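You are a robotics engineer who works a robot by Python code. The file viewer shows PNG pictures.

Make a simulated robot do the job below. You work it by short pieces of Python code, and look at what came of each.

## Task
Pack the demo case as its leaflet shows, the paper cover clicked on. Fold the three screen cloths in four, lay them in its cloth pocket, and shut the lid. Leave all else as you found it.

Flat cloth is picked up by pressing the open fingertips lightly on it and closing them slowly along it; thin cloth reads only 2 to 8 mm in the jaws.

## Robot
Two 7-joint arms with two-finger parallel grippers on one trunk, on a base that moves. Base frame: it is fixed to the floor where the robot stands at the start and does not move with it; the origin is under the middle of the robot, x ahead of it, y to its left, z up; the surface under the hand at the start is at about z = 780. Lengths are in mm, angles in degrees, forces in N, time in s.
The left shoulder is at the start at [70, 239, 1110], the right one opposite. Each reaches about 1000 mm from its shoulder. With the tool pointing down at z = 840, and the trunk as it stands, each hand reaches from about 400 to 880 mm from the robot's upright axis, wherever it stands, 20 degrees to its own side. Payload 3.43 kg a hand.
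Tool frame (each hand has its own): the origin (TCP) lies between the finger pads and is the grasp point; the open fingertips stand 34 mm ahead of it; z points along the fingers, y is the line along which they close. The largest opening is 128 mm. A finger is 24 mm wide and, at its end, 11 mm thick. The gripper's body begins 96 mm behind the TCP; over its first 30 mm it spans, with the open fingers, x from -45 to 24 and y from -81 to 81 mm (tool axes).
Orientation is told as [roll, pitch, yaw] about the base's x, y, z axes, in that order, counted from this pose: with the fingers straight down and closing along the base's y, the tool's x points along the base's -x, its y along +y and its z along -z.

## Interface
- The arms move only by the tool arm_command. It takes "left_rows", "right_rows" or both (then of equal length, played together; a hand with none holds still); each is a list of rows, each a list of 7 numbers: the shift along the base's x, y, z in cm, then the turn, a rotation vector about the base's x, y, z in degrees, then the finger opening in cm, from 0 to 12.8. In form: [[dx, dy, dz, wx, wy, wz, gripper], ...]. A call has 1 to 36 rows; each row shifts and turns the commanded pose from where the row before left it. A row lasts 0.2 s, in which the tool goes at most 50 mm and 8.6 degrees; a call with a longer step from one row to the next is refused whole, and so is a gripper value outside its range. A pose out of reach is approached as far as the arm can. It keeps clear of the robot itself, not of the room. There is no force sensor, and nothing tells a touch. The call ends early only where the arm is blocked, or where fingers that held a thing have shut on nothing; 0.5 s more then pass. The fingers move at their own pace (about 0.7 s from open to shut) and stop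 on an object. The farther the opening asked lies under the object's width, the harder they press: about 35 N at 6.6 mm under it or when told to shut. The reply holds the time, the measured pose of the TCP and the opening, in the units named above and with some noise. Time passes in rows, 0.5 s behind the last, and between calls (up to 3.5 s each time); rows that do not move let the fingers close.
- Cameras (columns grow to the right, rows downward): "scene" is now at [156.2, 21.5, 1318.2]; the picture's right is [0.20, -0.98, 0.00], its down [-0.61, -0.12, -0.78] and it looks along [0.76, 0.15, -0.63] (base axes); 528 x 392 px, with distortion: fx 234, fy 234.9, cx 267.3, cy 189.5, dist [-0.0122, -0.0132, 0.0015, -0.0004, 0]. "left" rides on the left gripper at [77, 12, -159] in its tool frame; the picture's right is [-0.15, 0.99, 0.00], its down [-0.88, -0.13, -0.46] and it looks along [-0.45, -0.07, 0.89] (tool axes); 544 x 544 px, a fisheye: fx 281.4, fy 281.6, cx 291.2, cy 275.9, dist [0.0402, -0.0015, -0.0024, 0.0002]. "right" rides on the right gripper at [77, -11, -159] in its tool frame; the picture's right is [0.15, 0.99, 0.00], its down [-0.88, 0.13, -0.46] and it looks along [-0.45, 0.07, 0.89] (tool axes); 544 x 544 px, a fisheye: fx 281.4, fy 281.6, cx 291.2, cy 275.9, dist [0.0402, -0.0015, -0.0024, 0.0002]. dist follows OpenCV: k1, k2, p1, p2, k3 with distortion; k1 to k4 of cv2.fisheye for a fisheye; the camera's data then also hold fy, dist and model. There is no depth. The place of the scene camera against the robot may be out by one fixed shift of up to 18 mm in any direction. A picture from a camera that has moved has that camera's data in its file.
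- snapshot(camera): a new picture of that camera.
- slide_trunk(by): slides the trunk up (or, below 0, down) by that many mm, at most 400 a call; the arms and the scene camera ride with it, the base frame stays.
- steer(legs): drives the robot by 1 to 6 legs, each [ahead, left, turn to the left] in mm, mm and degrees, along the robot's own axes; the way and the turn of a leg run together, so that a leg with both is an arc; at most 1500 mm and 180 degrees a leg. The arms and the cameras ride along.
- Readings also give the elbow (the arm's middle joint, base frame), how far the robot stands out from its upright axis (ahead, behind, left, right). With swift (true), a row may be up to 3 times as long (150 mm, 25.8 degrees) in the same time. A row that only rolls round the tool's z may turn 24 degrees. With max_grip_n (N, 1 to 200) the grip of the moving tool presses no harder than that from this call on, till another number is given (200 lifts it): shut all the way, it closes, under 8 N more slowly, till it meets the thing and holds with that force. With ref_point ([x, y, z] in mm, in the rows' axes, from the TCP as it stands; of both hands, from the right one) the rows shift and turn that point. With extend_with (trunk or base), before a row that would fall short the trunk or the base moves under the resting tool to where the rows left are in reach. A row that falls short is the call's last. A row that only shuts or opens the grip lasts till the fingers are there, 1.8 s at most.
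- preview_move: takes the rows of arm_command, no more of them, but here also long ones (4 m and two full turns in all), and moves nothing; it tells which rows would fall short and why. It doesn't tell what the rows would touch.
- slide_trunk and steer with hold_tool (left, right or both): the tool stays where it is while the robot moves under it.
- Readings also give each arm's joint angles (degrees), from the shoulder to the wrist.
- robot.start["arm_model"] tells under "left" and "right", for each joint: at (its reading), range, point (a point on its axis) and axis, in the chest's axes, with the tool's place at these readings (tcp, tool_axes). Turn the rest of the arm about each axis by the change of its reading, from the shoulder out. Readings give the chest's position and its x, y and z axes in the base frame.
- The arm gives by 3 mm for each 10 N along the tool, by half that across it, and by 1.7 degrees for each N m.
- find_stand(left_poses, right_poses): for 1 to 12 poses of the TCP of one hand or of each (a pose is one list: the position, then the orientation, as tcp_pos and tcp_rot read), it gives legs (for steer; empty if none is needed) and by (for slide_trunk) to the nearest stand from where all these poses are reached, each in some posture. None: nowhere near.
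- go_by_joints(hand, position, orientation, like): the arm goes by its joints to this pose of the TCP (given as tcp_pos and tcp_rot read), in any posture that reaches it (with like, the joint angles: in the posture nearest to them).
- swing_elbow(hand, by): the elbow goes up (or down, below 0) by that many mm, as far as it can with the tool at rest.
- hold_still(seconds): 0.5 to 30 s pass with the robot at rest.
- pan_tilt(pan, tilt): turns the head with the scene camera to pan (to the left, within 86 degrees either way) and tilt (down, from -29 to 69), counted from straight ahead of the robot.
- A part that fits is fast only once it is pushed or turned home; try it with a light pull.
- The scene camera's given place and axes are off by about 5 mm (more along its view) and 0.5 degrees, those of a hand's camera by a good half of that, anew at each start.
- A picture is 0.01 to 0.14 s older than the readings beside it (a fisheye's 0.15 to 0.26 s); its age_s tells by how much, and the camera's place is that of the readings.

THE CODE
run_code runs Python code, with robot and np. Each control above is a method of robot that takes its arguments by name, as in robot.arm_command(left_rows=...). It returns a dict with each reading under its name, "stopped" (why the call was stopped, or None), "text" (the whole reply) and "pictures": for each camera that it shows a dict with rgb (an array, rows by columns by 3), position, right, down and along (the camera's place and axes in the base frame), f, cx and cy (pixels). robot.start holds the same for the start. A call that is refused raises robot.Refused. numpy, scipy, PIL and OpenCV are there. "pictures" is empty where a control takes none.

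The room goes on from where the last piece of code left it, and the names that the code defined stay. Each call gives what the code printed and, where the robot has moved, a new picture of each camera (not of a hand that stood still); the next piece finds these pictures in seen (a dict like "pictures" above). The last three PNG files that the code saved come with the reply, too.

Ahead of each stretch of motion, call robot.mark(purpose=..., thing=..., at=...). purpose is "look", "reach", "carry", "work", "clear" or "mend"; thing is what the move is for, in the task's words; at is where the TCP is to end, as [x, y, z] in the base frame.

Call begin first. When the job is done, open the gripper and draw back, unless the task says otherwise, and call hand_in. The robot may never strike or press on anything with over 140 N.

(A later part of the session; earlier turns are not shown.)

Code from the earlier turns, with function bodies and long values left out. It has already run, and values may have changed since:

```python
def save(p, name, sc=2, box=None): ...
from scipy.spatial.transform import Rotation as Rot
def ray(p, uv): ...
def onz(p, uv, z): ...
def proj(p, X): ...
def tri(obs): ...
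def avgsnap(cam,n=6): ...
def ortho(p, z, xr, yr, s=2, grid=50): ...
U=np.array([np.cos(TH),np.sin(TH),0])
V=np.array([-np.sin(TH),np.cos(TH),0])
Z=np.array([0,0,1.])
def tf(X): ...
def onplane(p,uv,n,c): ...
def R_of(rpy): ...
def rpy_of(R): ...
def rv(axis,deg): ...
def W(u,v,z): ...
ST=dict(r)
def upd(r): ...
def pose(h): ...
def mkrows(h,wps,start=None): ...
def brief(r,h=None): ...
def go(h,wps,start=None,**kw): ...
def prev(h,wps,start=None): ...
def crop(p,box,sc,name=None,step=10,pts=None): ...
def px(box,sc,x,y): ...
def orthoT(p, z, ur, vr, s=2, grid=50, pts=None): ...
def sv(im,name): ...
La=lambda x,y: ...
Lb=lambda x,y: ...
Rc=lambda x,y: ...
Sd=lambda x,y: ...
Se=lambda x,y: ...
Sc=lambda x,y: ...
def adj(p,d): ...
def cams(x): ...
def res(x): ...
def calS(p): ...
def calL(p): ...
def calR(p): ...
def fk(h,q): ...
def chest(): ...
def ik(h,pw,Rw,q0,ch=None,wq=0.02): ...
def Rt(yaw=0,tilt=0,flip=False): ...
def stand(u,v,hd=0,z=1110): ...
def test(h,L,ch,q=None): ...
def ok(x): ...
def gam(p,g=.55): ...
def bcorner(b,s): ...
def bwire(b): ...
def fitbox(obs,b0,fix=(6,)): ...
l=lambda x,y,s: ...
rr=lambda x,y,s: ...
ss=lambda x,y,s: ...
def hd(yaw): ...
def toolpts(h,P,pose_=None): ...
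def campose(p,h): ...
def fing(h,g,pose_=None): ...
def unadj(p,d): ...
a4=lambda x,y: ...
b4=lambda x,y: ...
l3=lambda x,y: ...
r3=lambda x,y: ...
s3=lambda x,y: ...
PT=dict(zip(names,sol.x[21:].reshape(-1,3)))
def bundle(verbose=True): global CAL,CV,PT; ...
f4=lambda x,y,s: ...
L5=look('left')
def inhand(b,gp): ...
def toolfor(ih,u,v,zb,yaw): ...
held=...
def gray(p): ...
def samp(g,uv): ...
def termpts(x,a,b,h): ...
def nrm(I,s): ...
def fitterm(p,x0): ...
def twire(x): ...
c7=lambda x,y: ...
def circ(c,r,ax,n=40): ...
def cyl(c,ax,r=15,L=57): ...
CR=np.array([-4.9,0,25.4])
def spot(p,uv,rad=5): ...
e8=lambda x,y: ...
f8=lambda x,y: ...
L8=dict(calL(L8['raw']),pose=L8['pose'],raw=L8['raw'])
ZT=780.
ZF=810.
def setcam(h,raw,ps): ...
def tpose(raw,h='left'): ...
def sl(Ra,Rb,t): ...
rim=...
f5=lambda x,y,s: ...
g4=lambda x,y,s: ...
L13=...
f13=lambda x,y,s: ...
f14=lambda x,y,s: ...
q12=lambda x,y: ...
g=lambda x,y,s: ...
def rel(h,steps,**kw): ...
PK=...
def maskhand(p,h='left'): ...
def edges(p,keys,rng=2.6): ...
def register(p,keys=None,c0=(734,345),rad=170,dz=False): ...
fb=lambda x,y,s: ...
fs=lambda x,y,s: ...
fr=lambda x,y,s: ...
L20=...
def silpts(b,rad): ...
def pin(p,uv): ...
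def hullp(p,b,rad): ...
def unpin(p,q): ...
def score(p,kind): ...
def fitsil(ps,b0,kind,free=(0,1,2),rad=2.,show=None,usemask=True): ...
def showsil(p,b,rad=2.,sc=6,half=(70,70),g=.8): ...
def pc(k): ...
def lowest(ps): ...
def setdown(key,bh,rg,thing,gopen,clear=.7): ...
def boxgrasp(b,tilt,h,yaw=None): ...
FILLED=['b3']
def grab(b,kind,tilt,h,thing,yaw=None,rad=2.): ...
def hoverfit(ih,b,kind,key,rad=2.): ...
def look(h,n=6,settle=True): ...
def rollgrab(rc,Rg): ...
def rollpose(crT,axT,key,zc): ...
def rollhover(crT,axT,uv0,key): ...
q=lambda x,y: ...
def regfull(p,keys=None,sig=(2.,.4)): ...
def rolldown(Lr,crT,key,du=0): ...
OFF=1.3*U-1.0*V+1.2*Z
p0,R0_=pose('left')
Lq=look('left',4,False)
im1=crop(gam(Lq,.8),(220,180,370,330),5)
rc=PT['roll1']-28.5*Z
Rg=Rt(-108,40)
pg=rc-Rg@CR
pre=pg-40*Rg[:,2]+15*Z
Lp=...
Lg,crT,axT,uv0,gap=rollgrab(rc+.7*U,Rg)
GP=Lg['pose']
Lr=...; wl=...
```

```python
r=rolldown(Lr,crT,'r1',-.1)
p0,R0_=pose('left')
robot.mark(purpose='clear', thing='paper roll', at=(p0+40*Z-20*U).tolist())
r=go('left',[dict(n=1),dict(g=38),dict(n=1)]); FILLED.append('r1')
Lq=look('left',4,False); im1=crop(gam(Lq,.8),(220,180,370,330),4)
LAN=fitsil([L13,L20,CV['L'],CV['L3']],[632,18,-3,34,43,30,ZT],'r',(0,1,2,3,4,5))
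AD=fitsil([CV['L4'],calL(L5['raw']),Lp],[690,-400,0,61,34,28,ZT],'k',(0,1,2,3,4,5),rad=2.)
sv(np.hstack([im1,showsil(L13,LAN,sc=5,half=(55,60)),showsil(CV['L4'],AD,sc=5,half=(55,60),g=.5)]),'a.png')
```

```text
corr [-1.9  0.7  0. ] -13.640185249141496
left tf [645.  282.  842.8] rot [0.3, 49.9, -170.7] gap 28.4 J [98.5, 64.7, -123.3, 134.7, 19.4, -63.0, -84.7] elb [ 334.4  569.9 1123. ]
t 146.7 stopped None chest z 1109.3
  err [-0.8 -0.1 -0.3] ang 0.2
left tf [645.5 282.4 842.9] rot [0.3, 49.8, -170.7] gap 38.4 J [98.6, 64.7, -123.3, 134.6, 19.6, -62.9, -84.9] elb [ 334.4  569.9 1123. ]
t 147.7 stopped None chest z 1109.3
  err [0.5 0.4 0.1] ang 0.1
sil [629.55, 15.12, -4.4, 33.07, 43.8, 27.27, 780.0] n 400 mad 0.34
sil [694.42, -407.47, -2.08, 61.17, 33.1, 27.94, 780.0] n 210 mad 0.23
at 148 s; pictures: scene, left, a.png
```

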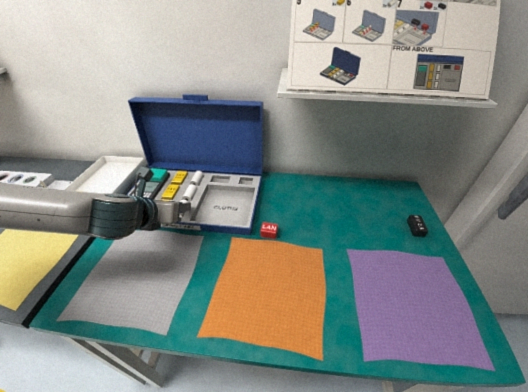

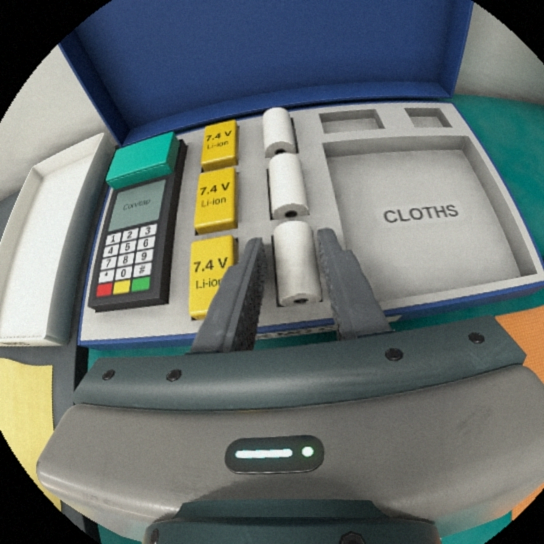

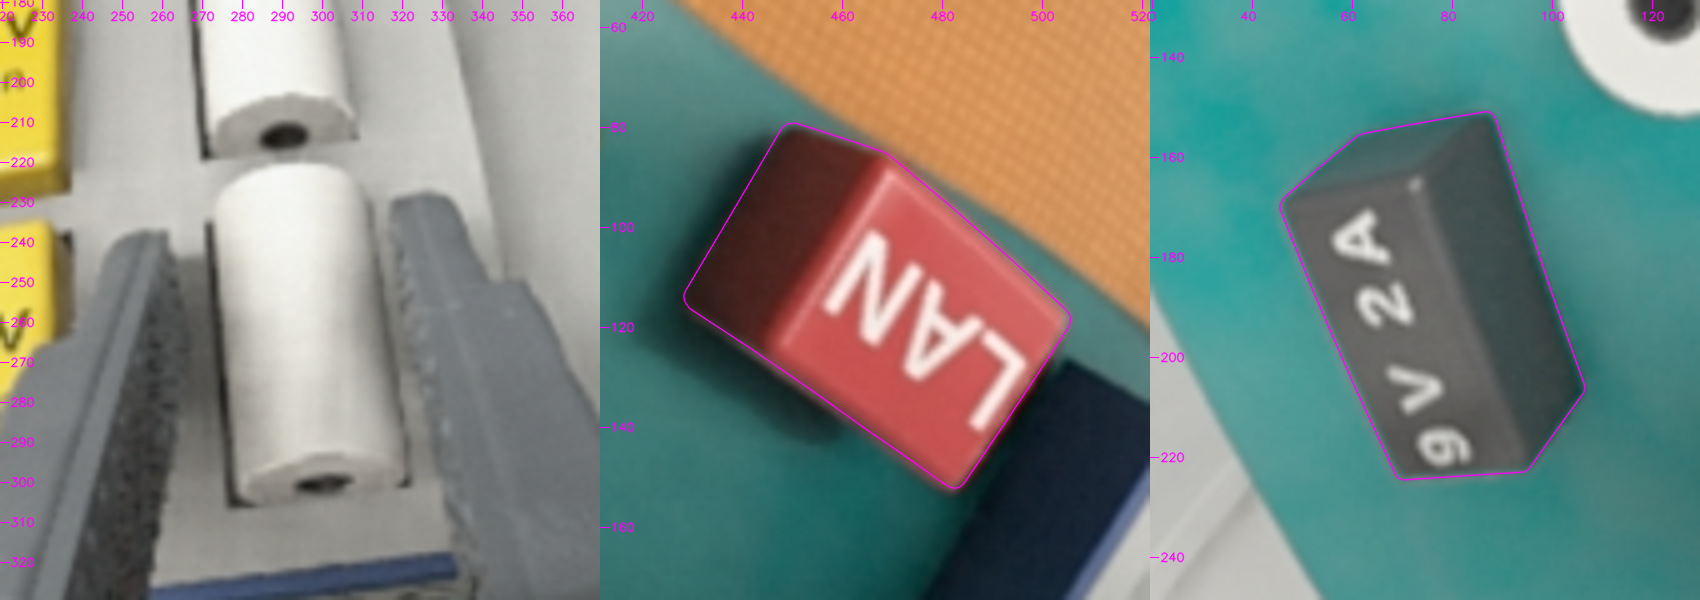

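```python
def boxgrasp(b,tilt,h,yaw=None):
    "contact patch centred on the box"
    yaw=b[2] if yaw is None else yaw; t=np.radians(tilt); Rg=Rt(yaw,tilt)
    xs,zs=np.meshgrid(np.arange(-12,12.1,.5),np.arange(-10,34.1,.5)); up=xs*Rg[2,0]+zs*Rg[2,2]; fw=xs*(Rg[:,0]@hd(yaw))+zs*(Rg[:,2]@hd(yaw))
    m=up-up.min()<=b[5]-h-1
    return W(b[0],b[1],b[6]+h-up.min())-fw[m].mean()*hd(yaw),Rg
ADb=np.array([AD[0],AD[1],AD[2]-90,33.4,61.2,28,ZT])
p0,R0_=pose('left')
for tilt in (25,30,35):
    pg,Rg=boxgrasp(ADb,tilt,9); pre=pg-25*Rg[:,2]+20*Z
    wl=[dict(p=p0+42*Z-18*U,v=22,b=20),dict(p=W(630,30,895),R=sl(R0_,Rg,.7),g=82,b=90),dict(p=W(665,-250,878),R=Rg,b=50),dict(p=pre,R=Rg)]
    print(tilt,tf(pg)); x=prev('left',wl+[dict(p=pg)])
```

```text
25 [ 694.8 -397.7  824.9]
25 rows: left hand would fall short: row 24, 25 (row 24: joint 2 at its end (1 is at the shoulder); short by 3.0 mm and 0.0 degrees; no clear posture reaches the last pose from here; it does with the base 100.0 mm ahead and 0.0 to the left; it does with the tool turned by [2.0, -14.0, 6.0] degrees about the base axes; with extend_with the robot looks for a place from which the rows are in reach)
30 [ 694.8 -395.9  824.4]
26 rows: every row is in reach
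35 [ 694.9 -394.4  823.7]
26 rows: every row is in reach
at 148 s; pictures: scene
```

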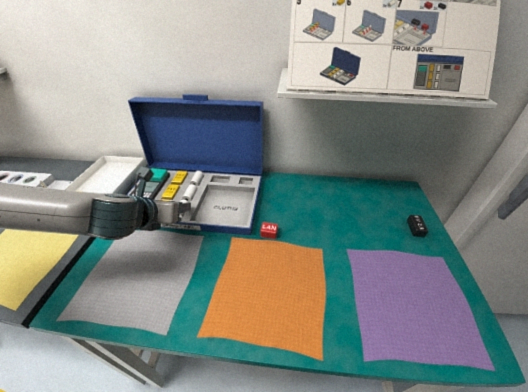

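```python
pg,Rg=boxgrasp(ADb,33,9); pre=pg-25*Rg[:,2]+20*Z
wl=[dict(p=p0+42*Z-18*U,v=22,b=20),dict(p=W(630,30,895),R=sl(R0_,Rg,.7),g=82,b=90),dict(p=W(665,-250,878),R=Rg,b=50),dict(p=pre,R=Rg)]
robot.mark(purpose='reach', thing='adapter', at=pg.tolist())
r=go('left',wl); Lp=look('left'); ADb=fitsil([Lp],ADb,'k')
sv(showsil(Lp,ADb,sc=6,g=.5),'a.png')
```

```text
left tf [ 695.2 -381.6  865.4] rot [-0.2, -32.7, -82.8] gap 82.4 J [85.4, -16.6, -89.4, 48.9, 101.8, -59.6, -31.4] elb [ 527.4   41.2 1078. ]
t 154.0 stopped None chest z 1109.5
  err [-0.1 -0.2  0.4] ang 0.3
sil [694.79, -406.68, -91.99, 33.4, 61.2, 28.0, 780.0] n 100 mad 0.30
at 154 s; pictures: scene, left, a.png
```

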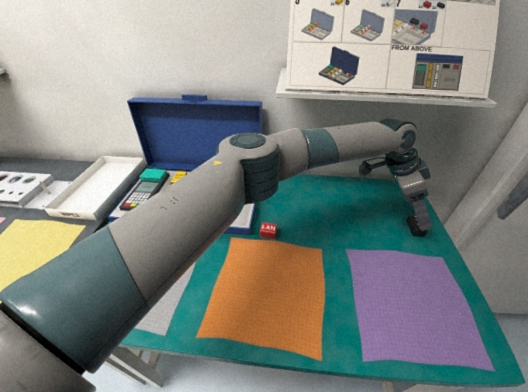

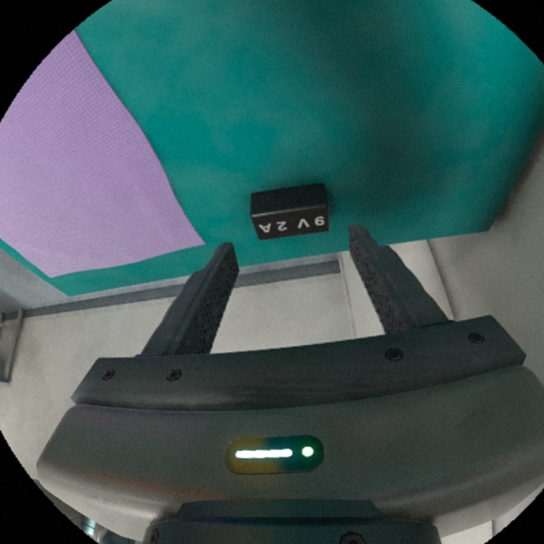

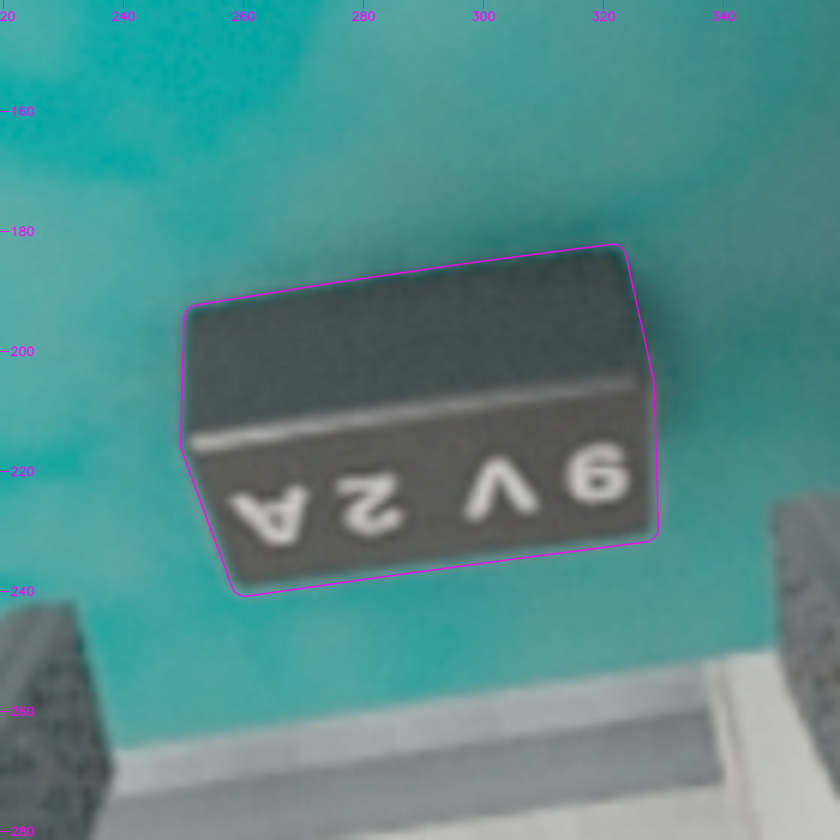

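```python
Lg,b,IH,gap=grab(ADb,'k',33,8.5,'adapter'); GP=Lg['pose']
im1=showsil(Lg,b,sc=5,g=.5); sv(im1,'a.png'); print(b, GP[1].T@(W(ADb[0],ADb[1],ZT)-GP[0]))
```

```text
left tf [ 695.7 -394.5  823.7] rot [-0.2, -33.1, -82.9] gap 61.2 J [81.2, -19.5, -89.4, 43.2, 100.2, -58.0, -35.3] elb [ 515.    20.9 1050. ]
t 156.5 stopped None chest z 1109.5
  err [ 0.5 -0.2  0.1] ang 0.3
sil [695.29, -407.36, -92.09, 33.4, 61.2, 28.0, 780.0] n 77 mad 0.40
ih [13.   0.6 43.8]
[ 695.3 -407.4  -92.1   33.4   61.2   28.   780. ] [13.6  0.  43.4]
at 157 s; pictures: scene, left, a.png
```

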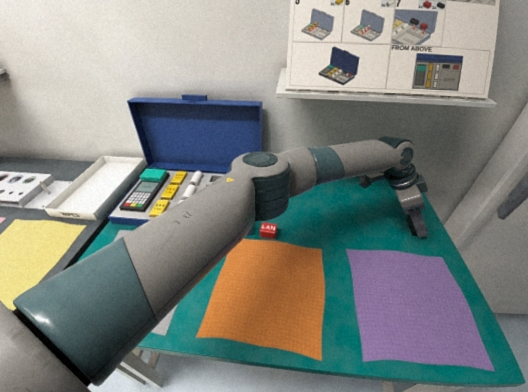

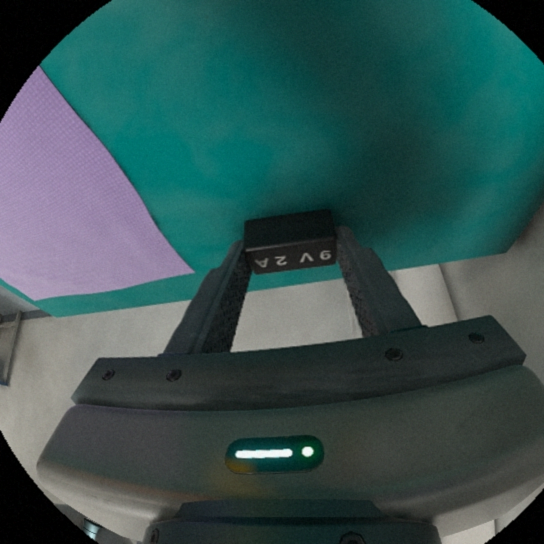

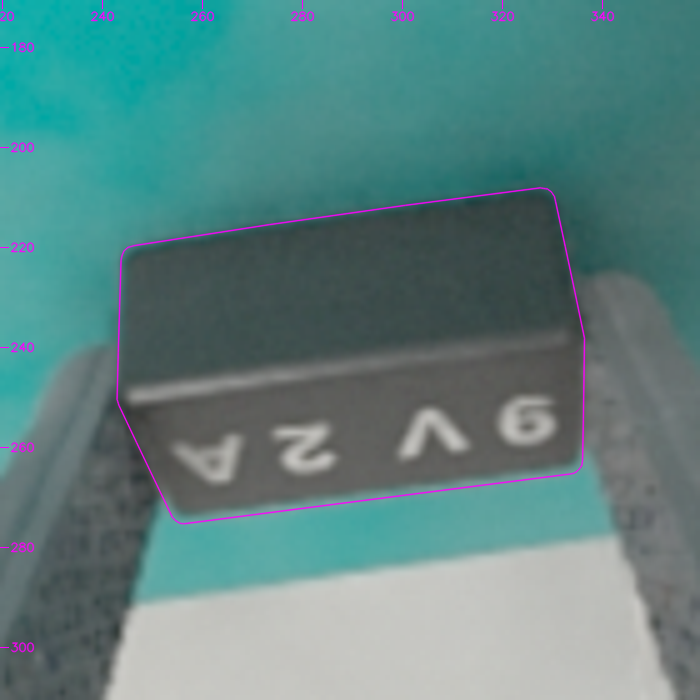

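```python
pa,Ra=toolfor(IH,*pc('ad'),ZF+9,.12)
wl=[dict(p=GP[0]+42*Z+25*V-5*U,v=20,b=25),dict(p=W(665,-230,878),v=36,b=50),dict(p=W(680,40,890),R=sl(GP[1],Ra,.7),v=36,b=80),dict(p=pa+26*Z-25*U-15*V,R=Ra,v=34,b=25),dict(p=pa,v=16)]
if ok(prev('left',wl)):
    robot.mark(purpose='carry', thing='adapter', at=(pa-17*Z).tolist())
    r=go('left',wl)
    def hover2(ih,b,key):
        Lh=look('left'); ps=Lh['pose']; Lh['gap']=ST['left_finger_gap']
        Lh['hide']=[held(ih,b,ps)]+[bwire([*pc(k),0,PK[k][1]-PK[k][0],PK[k][3]-PK[k][2],21,ZF]) for k in FILLED]
        Lr=regfull(Lh,sig=(1.2,.25)); ps=Lr['pose']; c=tf(ps[0]+ps[1]@ih[0]); yw=Rot.from_matrix(ps[1]@ih[1]).as_euler('xyz',degrees=True); print('c',c,yw,'want',np.round(pc(key),1),'low',lowest(ps))
        return Lr,np.array([c[0],c[1],yw[2],*b[3:6],c[2]])
    Lr,bh=hover2(IH,b,'ad')
    sv(showsil(Lr,bh,sc=5,g=.6),'a.png')
    crop(gam(Lr,.8),(130,60,470,300),4,'b.png',20,[rim(ZF,*v) for k,v in PK.items()])
```

```text
25 rows: every row is in reach
left tf [808.6 206.9 862.9] rot [-0.2, -33.0, 9.2] gap 61.2 J [91.9, 43.1, -99.9, 98.9, 60.2, -64.1, 64.6] elb [ 461.2  464.2 1115. ]
t 162.5 stopped None chest z 1108.6
  err [0.4 1.1 0.1] ang 0.1
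regfull n=62(u 29) shift [-1.1, -0.12, 0.2] rot [0.11, -0.07, -0.09] mad 0.15
c [820.2 207.2 819.4] [ 0.   0.1 -0. ] want [821.2 206.3] low 828.129040937097
at 163 s; pictures: scene, left, a.png, b.png
```

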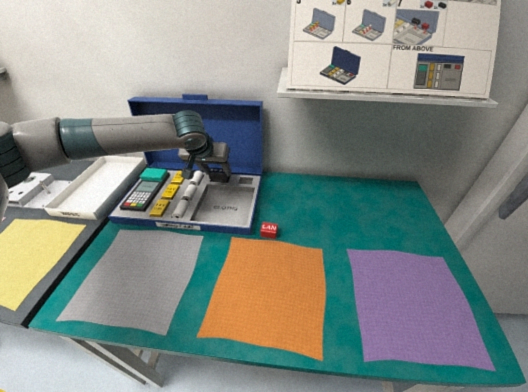

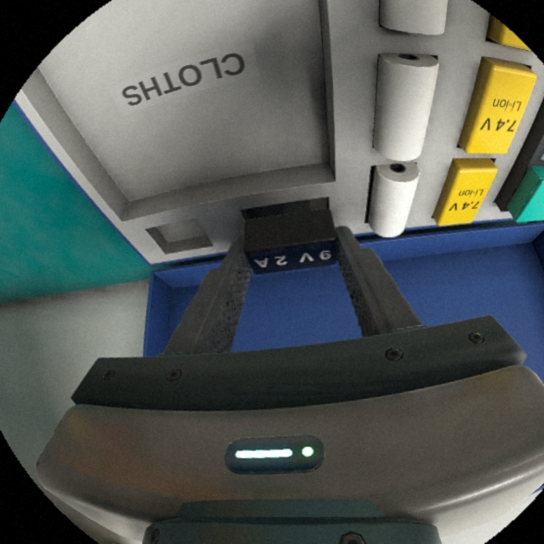

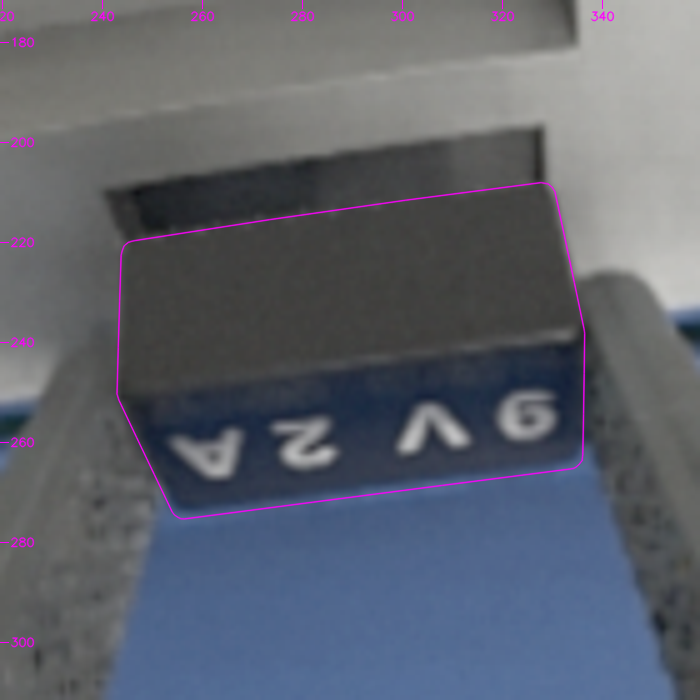

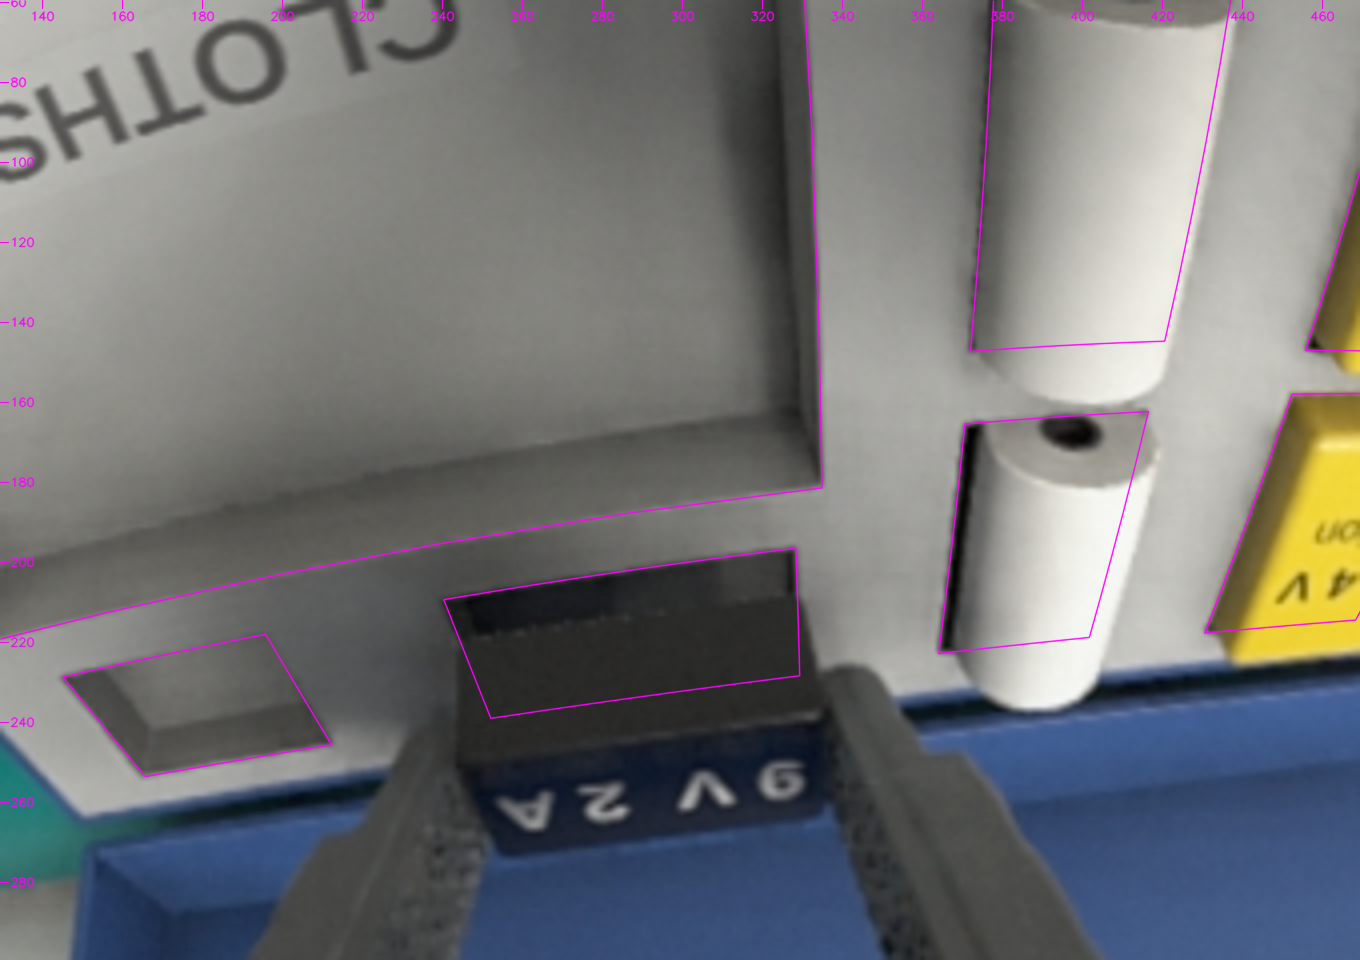

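```python
def setdown2(key,Lr,bh,thing,gopen,clear=.7):
    ps=pose('left'); d=W(pc(key)[0]-bh[0],pc(key)[1]-bh[1],0); dz=ZF+clear-lowest(Lr['pose']); print('corr',tf(d),dz)
    robot.mark(purpose='carry', thing=thing, at=(ps[0]+d+dz*Z).tolist())
    r=go('left',[dict(p=ps[0]+d+dz*.25*Z,n=1),dict(p=ps[0]+d+dz*Z,v=4),dict(n=1)])
    e=r['left_tcp_pos'][2]-(ps[0][2]+dz)
    if e>2: print('NOT DOWN',e); return False
    robot.mark(purpose='clear', thing=thing, at=(ps[0]+d+(dz+40)*Z).tolist())
    r=go('left',[dict(g=gopen)]); return True
if setdown2('ad',Lr,bh,'adapter',68):
    FILLED.append('ad')
    Lq=look('left',4); im1=crop(gam(Lq,.6),(220,170,370,320),5)
    LAN[3:6]=[33.3,43.2,27.5]
    pg,Rg=boxgrasp(LAN,12,10); p0,R0_=pose('left')
    wl=[dict(p=p0+42*Z-15*U,v=22,b=20),dict(p=W(665,70,892),R=sl(R0_,Rg,.8),g=60,b=50),dict(p=pg+46*Z-3*U,R=Rg,v=30)]
    if ok(prev('left',wl+[dict(p=pg)])):
        robot.mark(purpose='reach', thing='LAN module', at=pg.tolist())
        r=go('left',wl); Lp=look('left'); LAN=fitsil([Lp],LAN,'r')
        sv(np.hstack([im1,showsil(Lp,LAN,sc=5,half=(75,75))]),'a.png')
```

```text
corr [ 1. -1.  0.] -17.429040937096943
left tf [809.3 205.8 845.4] rot [-0.2, -33.0, 9.3] gap 61.2 J [90.2, 42.8, -100.1, 98.3, 58.5, -63.1, 65.3] elb [ 462.8  461.9 1104. ]
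t 164.4 stopped None chest z 1108.6
  err [-0.  -0.2 -0.2] ang 0.1
left tf [809.2 206.2 845.5] rot [-0.2, -32.9, 9.2] gap 68.0 J [90.2, 42.8, -100.1, 98.3, 58.6, -63.2, 65.2] elb [ 461.8  462.1 1105. ]
t 165.0 stopped None chest z 1108.6
  err [-0.1  0.4  0.1] ang 0.1
13 rows: every row is in reach
left tf [621.7  14.2 872. ] rot [0.3, -12.2, 4.9] gap 60.0 J [95.6, 25.8, -97.8, 114.6, 79.9, -82.2, 85.5] elb [ 525.   351.6 1144. ]
t 168.2 stopped None chest z 1109.2
  err [-0.  -1.3  0.2] ang 0.4
sil [629.14, 15.25, -4.95, 33.3, 43.2, 27.5, 780.0] n 100 mad 0.25
at 169 s; pictures: scene, left, a.png
```

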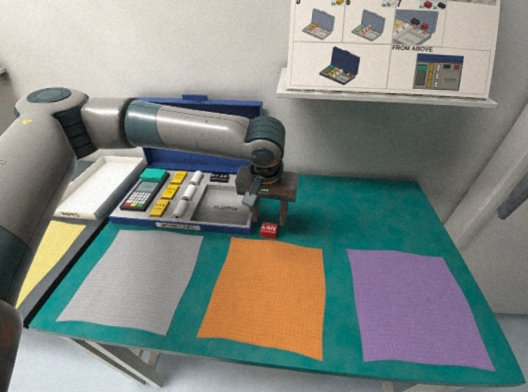

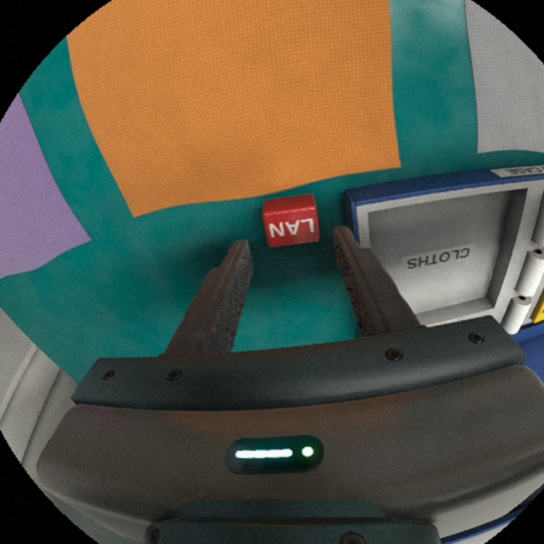

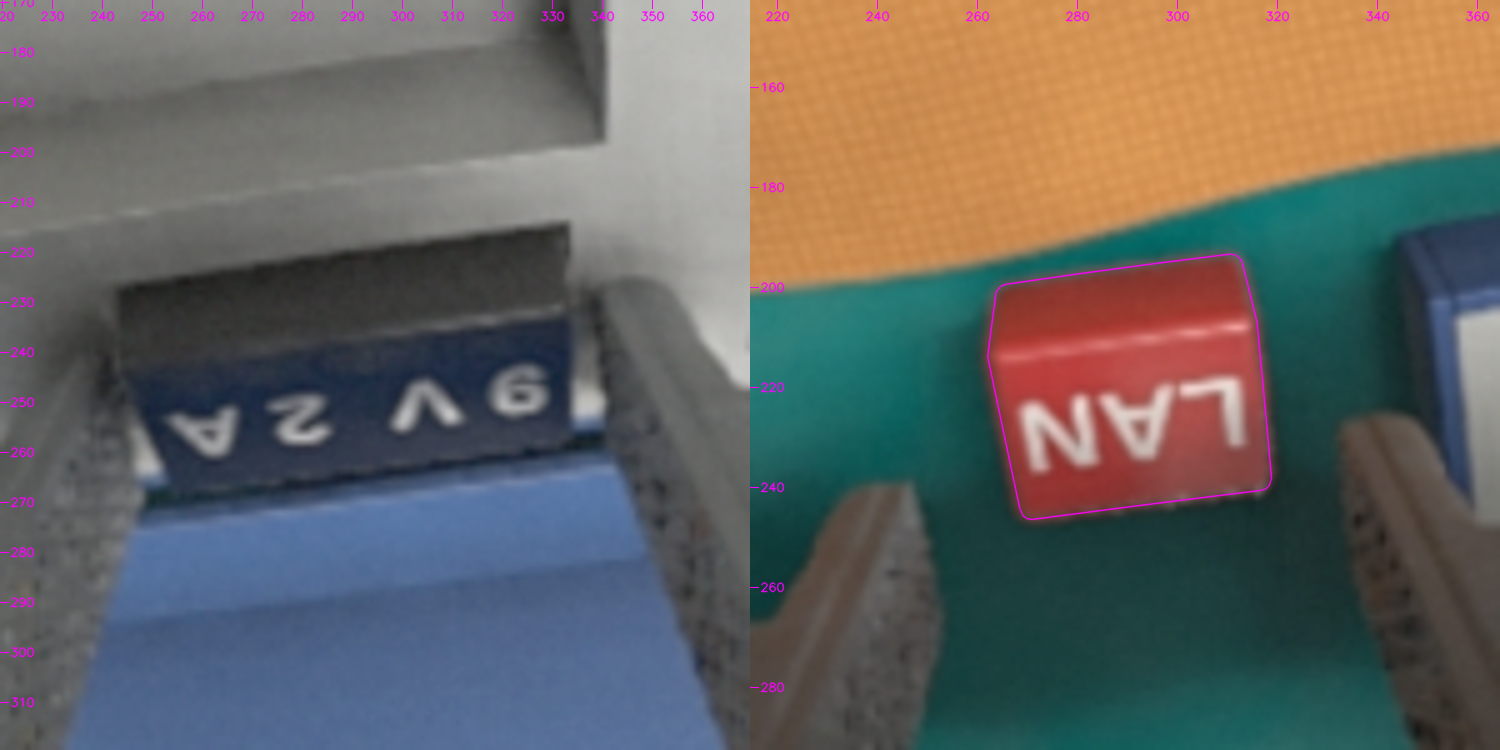

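```python
Lg,b,IH,gap=grab(LAN,'r',12,10,'LAN module'); GP=Lg['pose']
if 39<gap<46:
    pa,Ra=toolfor(IH,*pc('lan'),ZF+9,.12)
    wl=[dict(p=GP[0]+58*Z,v=22,b=25),dict(p=W(700,112,886),R=Ra,v=34,b=50),dict(p=pa+22*Z-12*U,v=34,b=20),dict(p=pa,v=14)]
    if ok(prev('left',wl)):
        robot.mark(purpose='carry', thing='LAN module', at=(pa-18*Z).tolist())
        r=go('left',wl); Lr,bh=hover2(IH,b,'lan'); fitsil([Lr],bh,'r')
        sv(np.hstack([showsil(Lg,b,sc=5),showsil(Lr,bh,sc=5)]),'a.png')
```

```text
left tf [624.2  15.9 825.3] rot [0.0, -11.9, 4.4] gap 42.8 J [91.1, 25.8, -99.8, 113.5, 75.0, -79.8, 85.0] elb [ 526.1  352.4 1112. ]
t 170.9 stopped None chest z 1109.2
  err [-0.1  0.2 -0.5] ang 0.2
sil [629.8, 16.43, -4.88, 33.3, 43.2, 27.5, 780.0] n 91 mad 0.29
ih [ 3.9  0.8 45.3]
13 rows: every row is in reach
left tf [816.3 115.1 864.2] rot [0.0, -12.1, 9.1] gap 42.8 J [93.1, 26.3, -97.3, 77.4, 84.3, -77.0, 52.1] elb [ 524.5  354.7 1126. ]
t 174.6 stopped None chest z 1108.7
  err [ 0.2 -0.6  0.1] ang 0.3
regfull n=61(u 27) shift [-0.97, 0.28, 0.01] rot [-0.07, -0.09, -0.25] mad 0.09
c [821.  116.4 818.7] [-0.  -0.3 -0.4] want [821.7 116.6] low 828.0328859094459
sil [820.95, 116.33, -0.04, 33.3, 43.2, 27.5, 818.69] n 52 mad 0.09
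at 175 s; pictures: scene, left, a.png
```

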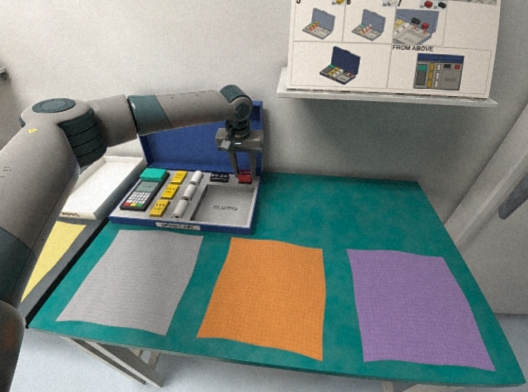

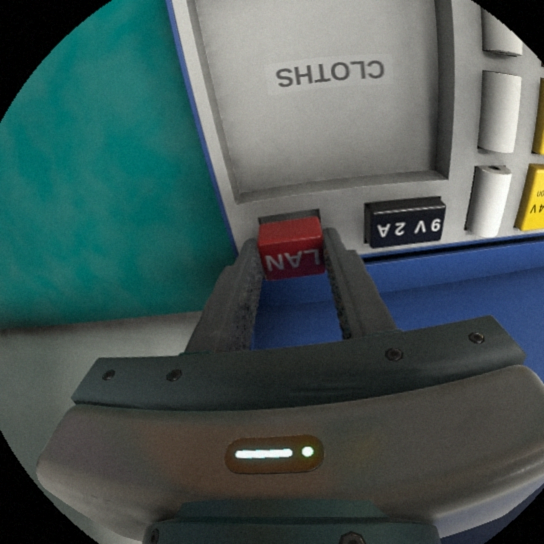

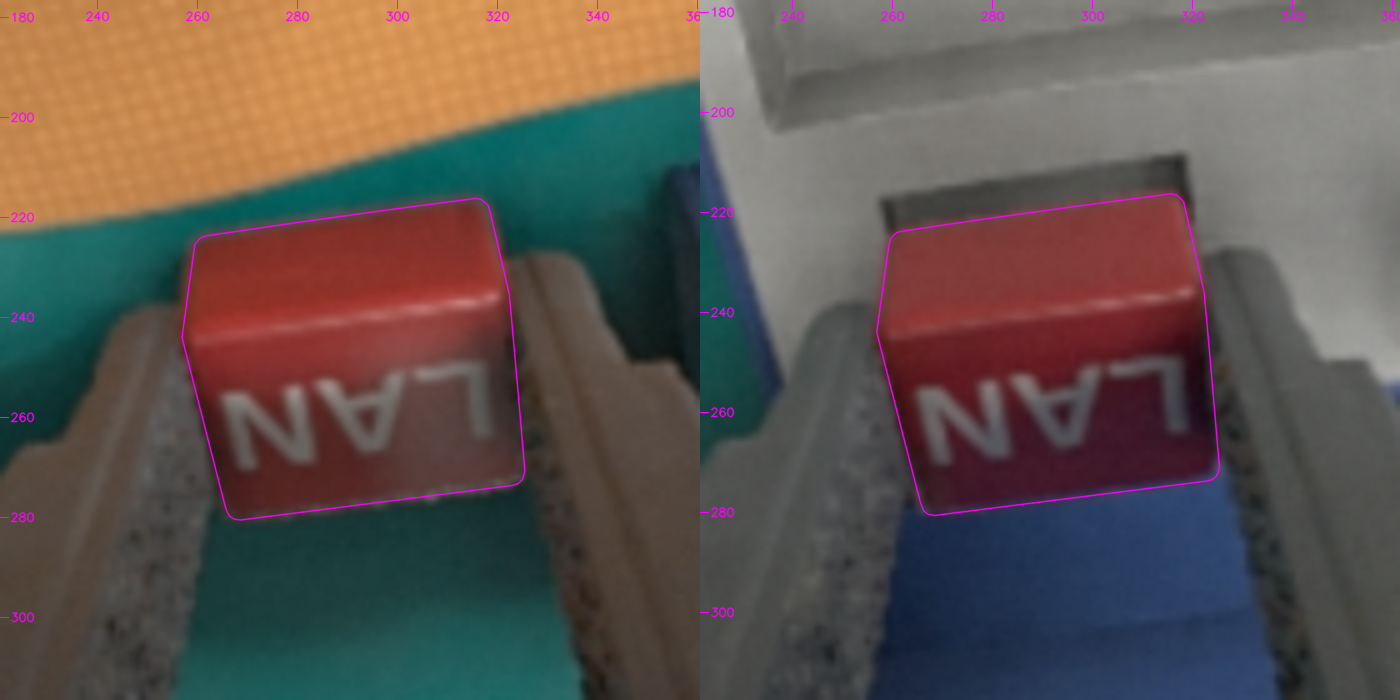

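```python
if setdown2('lan',Lr,bh,'LAN module',52):
    FILLED.append('lan')
    Lq=look('left',6); crop(gam(Lq,.7),(200,150,530,300),4,'a.png')
    Sx=calS(avgsnap('scene',10))
    sv(orthoT(Sx,781,(310,640),(-480,480),1.7,50),'b.png')
    crop(gam(L8,1),(200,60,400,200),7,'c.png')
```

```text
corr [0.7 0.2 0. ] -17.33288590944585
left tf [816.8 115.7 846.7] rot [0.0, -12.1, 9.2] gap 42.8 J [91.6, 26.2, -97.5, 77.1, 83.2, -75.9, 52.2] elb [ 525.4  354.6 1116. ]
t 176.4 stopped None chest z 1108.7
  err [-0.1  0.2  0.2] ang 0.1
left tf [816.6 115.8 846.9] rot [0.1, -12.0, 9.1] gap 51.6 J [91.6, 26.2, -97.5, 77.0, 83.2, -76.0, 52.2] elb [ 525.4  354.6 1116. ]
t 177.0 stopped None chest z 1108.7
  err [-0.2  0.1  0.2] ang 0.2
at 178 s; pictures: scene, left, a.png, b.png, c.png
```

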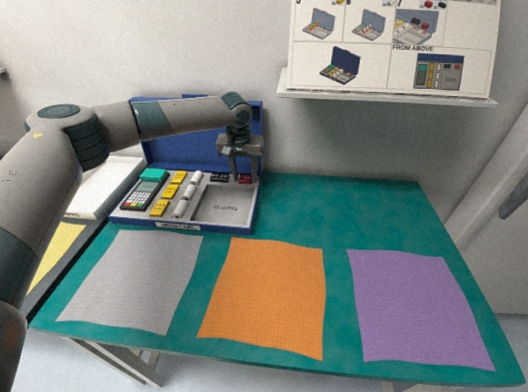

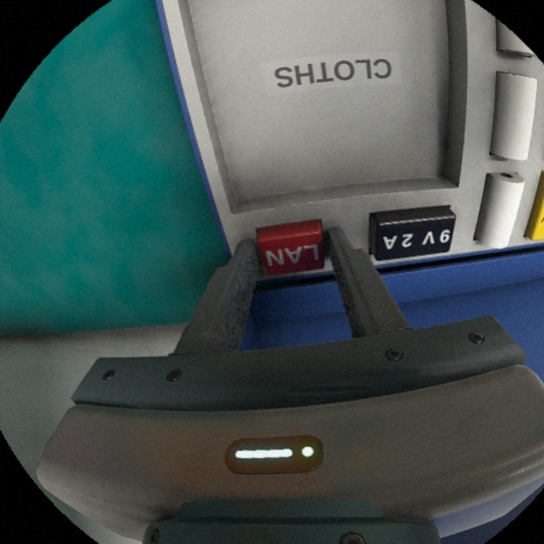

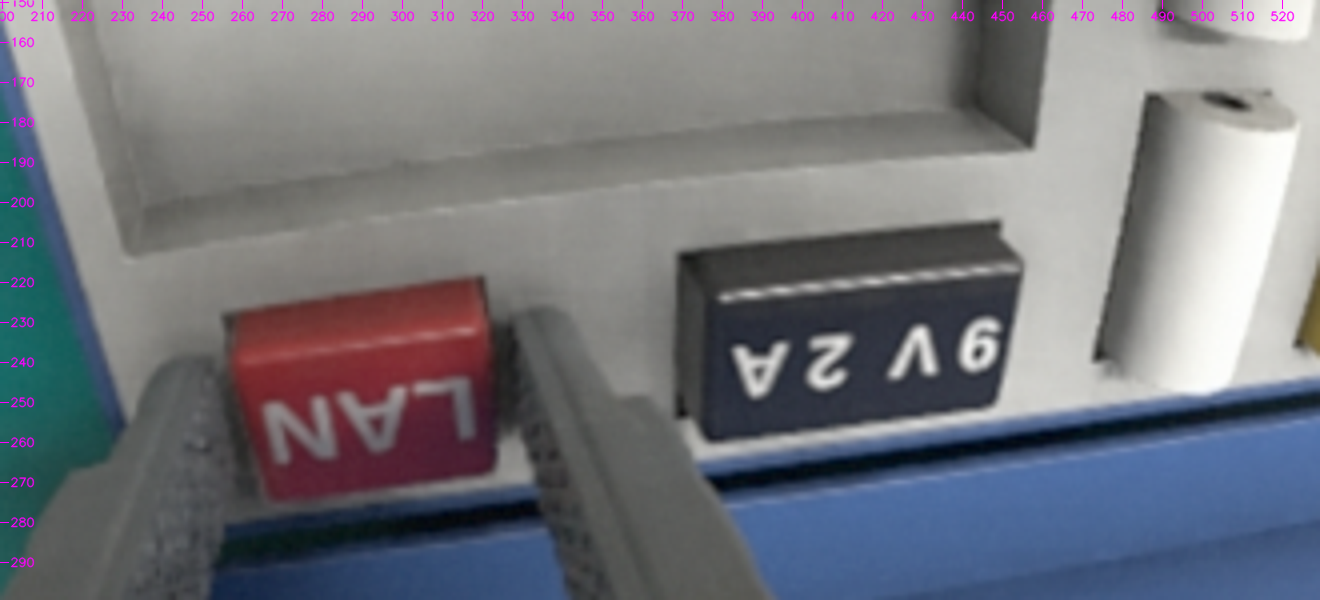

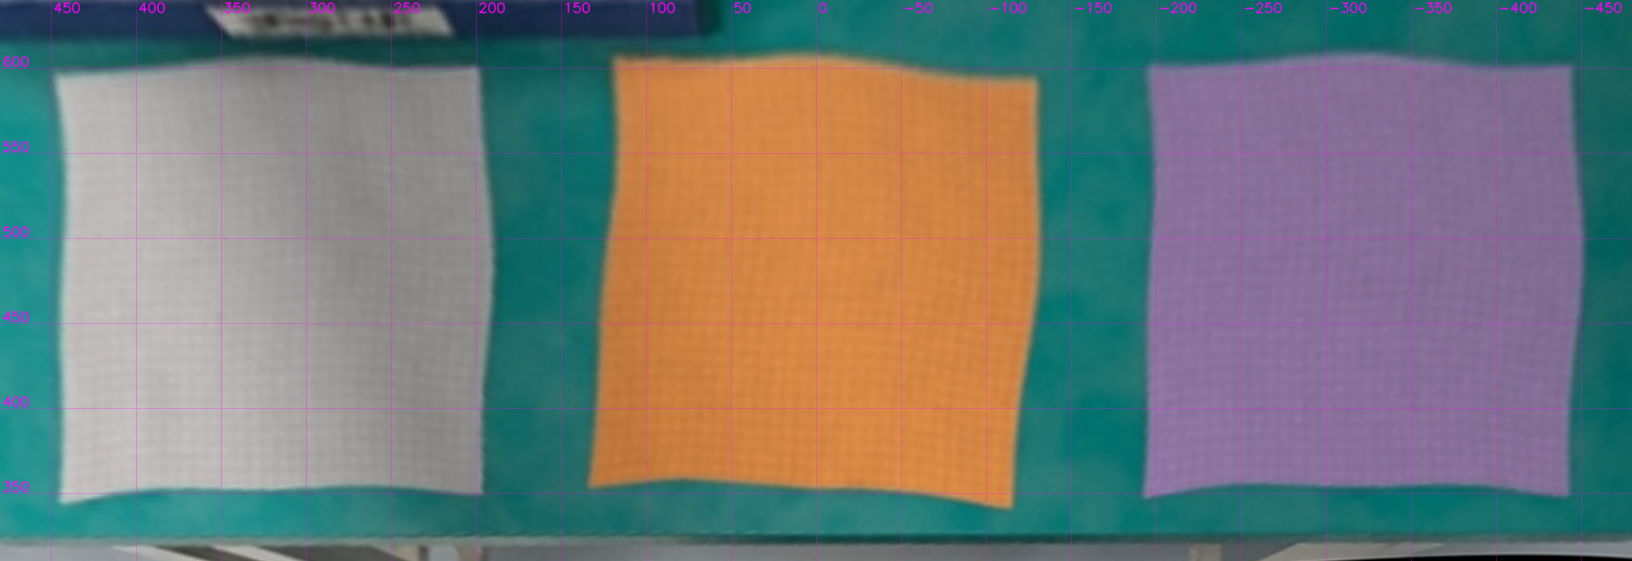

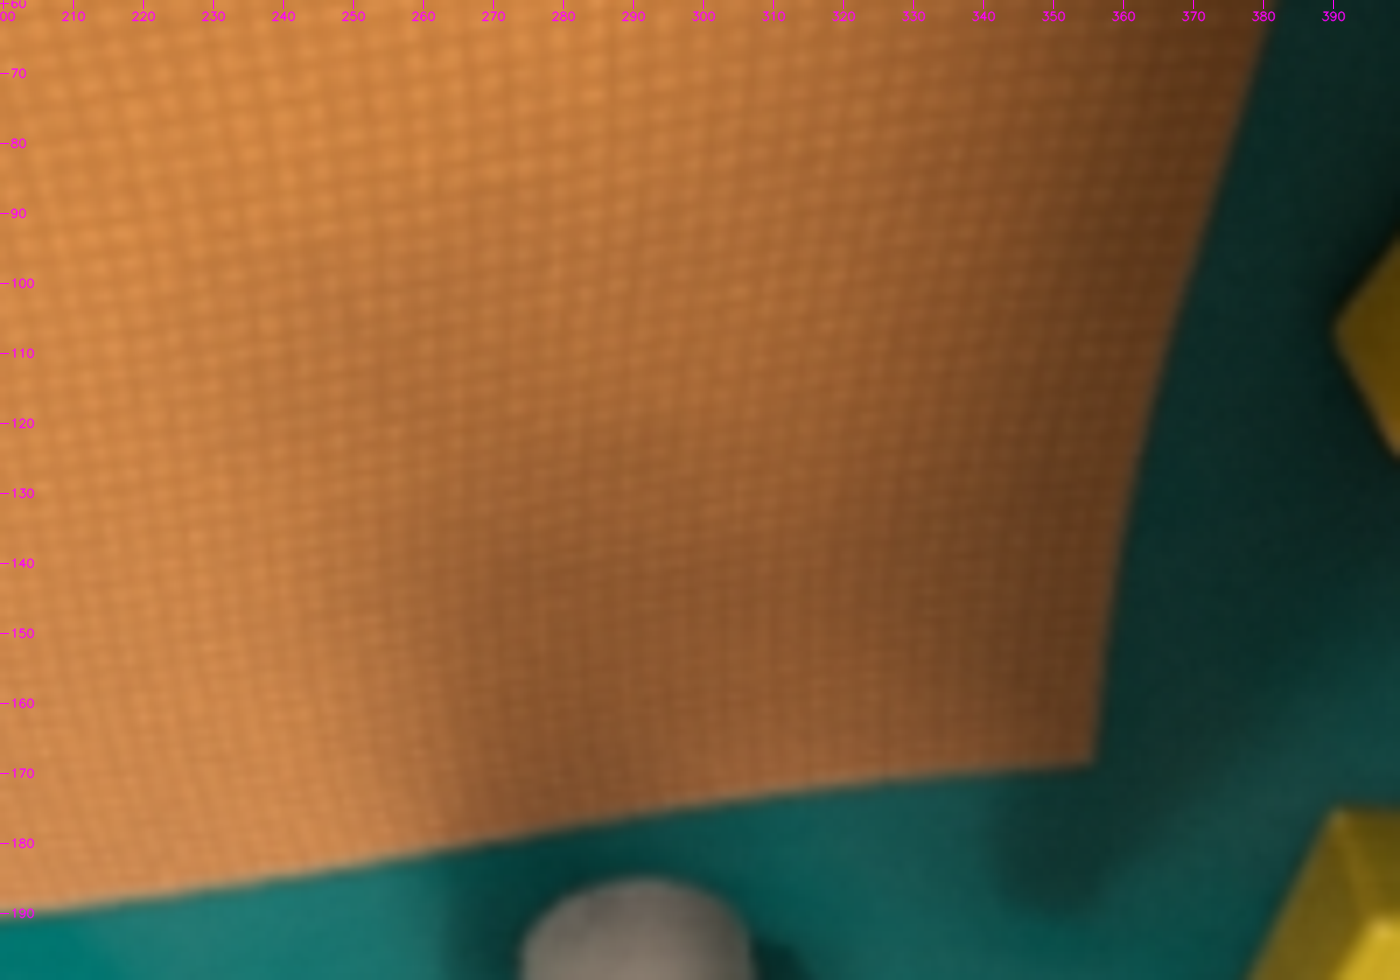

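```python
def segd(a,b,c,d):
    s=np.linspace(0,1,25)[:,None]; P=a+(b-a)*s; Q=c+(d-c)*s; return np.min(np.linalg.norm(P[:,None]-Q[None],axis=2))
def test2(L,ch):
    ql=np.array(ST['left_joint angles'],float); qr=np.array([95,50,-95,100,-90,90,60.])
    for nm,pl,Rl,pr,Rr in L:
        ql,el,Pl=ik('left',pl,Rl,ql,ch); qr,er,Pr=ik('right',pr,Rr,qr,ch)
        print(nm,'| L %.0f'%el,ql.round(0),tf(Pl[3]).round(0),'| R %.0f'%er,qr.round(0),tf(Pr[3]).round(0),'| fore %.0f'%segd(Pl[3],Pl[5],Pr[3],Pr[5]))
def plan(vm,ve):
    return [('pinch1',W(370,vm,815),Rt(0),W(593,vm,815),Rt(180)),('up',W(370,vm-20,940),Rt(0),W(593,vm-20,940),Rt(180)),('lay',W(370,ve,822),Rt(0),W(593,ve,822),Rt(180))]
def plan2(vc): return [('pinch2',W(481,vc+50,815),Rt(-90,4),W(481,vc-50,815),Rt(90,4)),('up2',W(481,vc+50,970),Rt(-90,4),W(481,vc-50,970),Rt(90,4))]
pk=[('over',W(625,211,960),Rt(-90,4),W(625,111,960),Rt(90,4)),('end',W(755,211,830),Rt(-90,4),W(755,111,830),Rt(90,4))]
print('B'); test2(plan(-318,-200)+plan2(-245),stand(-10,-115))
print('C'); test2(plan(1,118)+plan2(73)+pk+plan(320,28),stand(-10,205))
```

```text
B
pinch1 | L 0 [ 88. -12. -98. 101.  87. -83. 113.] [ 471.    2. 1094.] | R 0 [ 88.  39. -96. 102. -93.  83.  63.] [ 412. -600. 1093.] | fore 188
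up | L 0 [ 98. -14. -86.  97.  98. -91. 111.] [ 463.  -13. 1168.] | R 0 [ 98.  41. -91. 102. -83.  93.  60.] [ 399. -614. 1157.] | fore 183
lay | L 0 [ 88.   3. -97. 119.  85. -85. 116.] [ 489.  115. 1093.] | R 0 [ 88.  25. -95.  97. -93.  84.  72.] [ 460. -509. 1093.] | fore 205
pinch2 | L 0 [ 88.   9. -98. 105.  86. -78.   7.] [ 488.  156. 1097.] | R 0 [ 83.  45. -92. 123. -97.  83. 169.] [ 383. -635. 1070.] | fore 133
up2 | L 0 [100.   9. -88. 104. 101. -87.   5.] [ 480.  159. 1191.] | R 0 [ 97.  44. -83. 122. -78.  93. 169.] [ 385. -632. 1157.] | fore 133
C
pinch1 | L 0 [ 88. -12. -98. 101.  87. -83. 113.] [ 471.  321. 1094.] | R 0 [ 88.  39. -96. 102. -93.  83.  63.] [ 411. -281. 1093.] | fore 188
up | L 0 [ 98. -14. -86.  97.  98. -91. 111.] [ 462.  306. 1168.] | R 0 [ 98.  42. -91. 102. -83.  93.  60.] [ 399. -295. 1157.] | fore 182
lay | L 0 [ 88.   3. -97. 119.  85. -85. 116.] [ 489.  433. 1093.] | R 0 [ 88.  26. -95.  98. -93.  84.  72.] [ 460. -191. 1093.] | fore 205
pinch2 | L 0 [ 88.   8. -98. 105.  86. -78.   7.] [ 488.  474. 1097.] | R 0 [ 83.  45. -92. 123. -97.  83. 168.] [ 382. -316. 1071.] | fore 133
up2 | L 0 [100.   9. -88. 104. 101. -87.   5.] [ 480.  477. 1191.] | R 0 [ 97.  45. -83. 122. -78.  93. 169.] [ 383. -314. 1157.] | fore 133
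over | L 0 [ 98.  16. -89.  85.  99. -90. -21.] [ 476.  530. 1170.] | R 0 [ 96.  26. -86.  91. -83.  93. 155.] [ 456. -195. 1154.] | fore 133
end | L 0 [ 87.   3. -94.  46.  94. -83. -47.] [ 488.  434. 1091.] | R 0 [ 86.  14. -91.  55. -89.  84. 132.] [ 483. -105. 1084.] | fore 133
pinch1 | L 0 [ 77.  34. -88. 139.  79. -94. 105.] [ 426.  653. 1031.] | R 0 [ 86.  -0. -95.  76. -92.  85.  77.] [ 487.    1. 1083.] | fore 212
up | L 0 [ 91.  29. -78. 138. 100. -97. 109.] [ 448.  625. 1127.] | R 0 [ 96.   2. -89.  79. -84.  93.  77.] [ 486.  -20. 1156.] | fore 212
lay | L 0 [ 82.  -8. -92. 105.  83. -91. 114.] [ 475.  350. 1054.] | R 0 [ 87.  36. -94. 101. -93.  85.  65.] [ 423. -263. 1091.] | fore 193
at 178 s; pictures: none, as the robot has not moved
```

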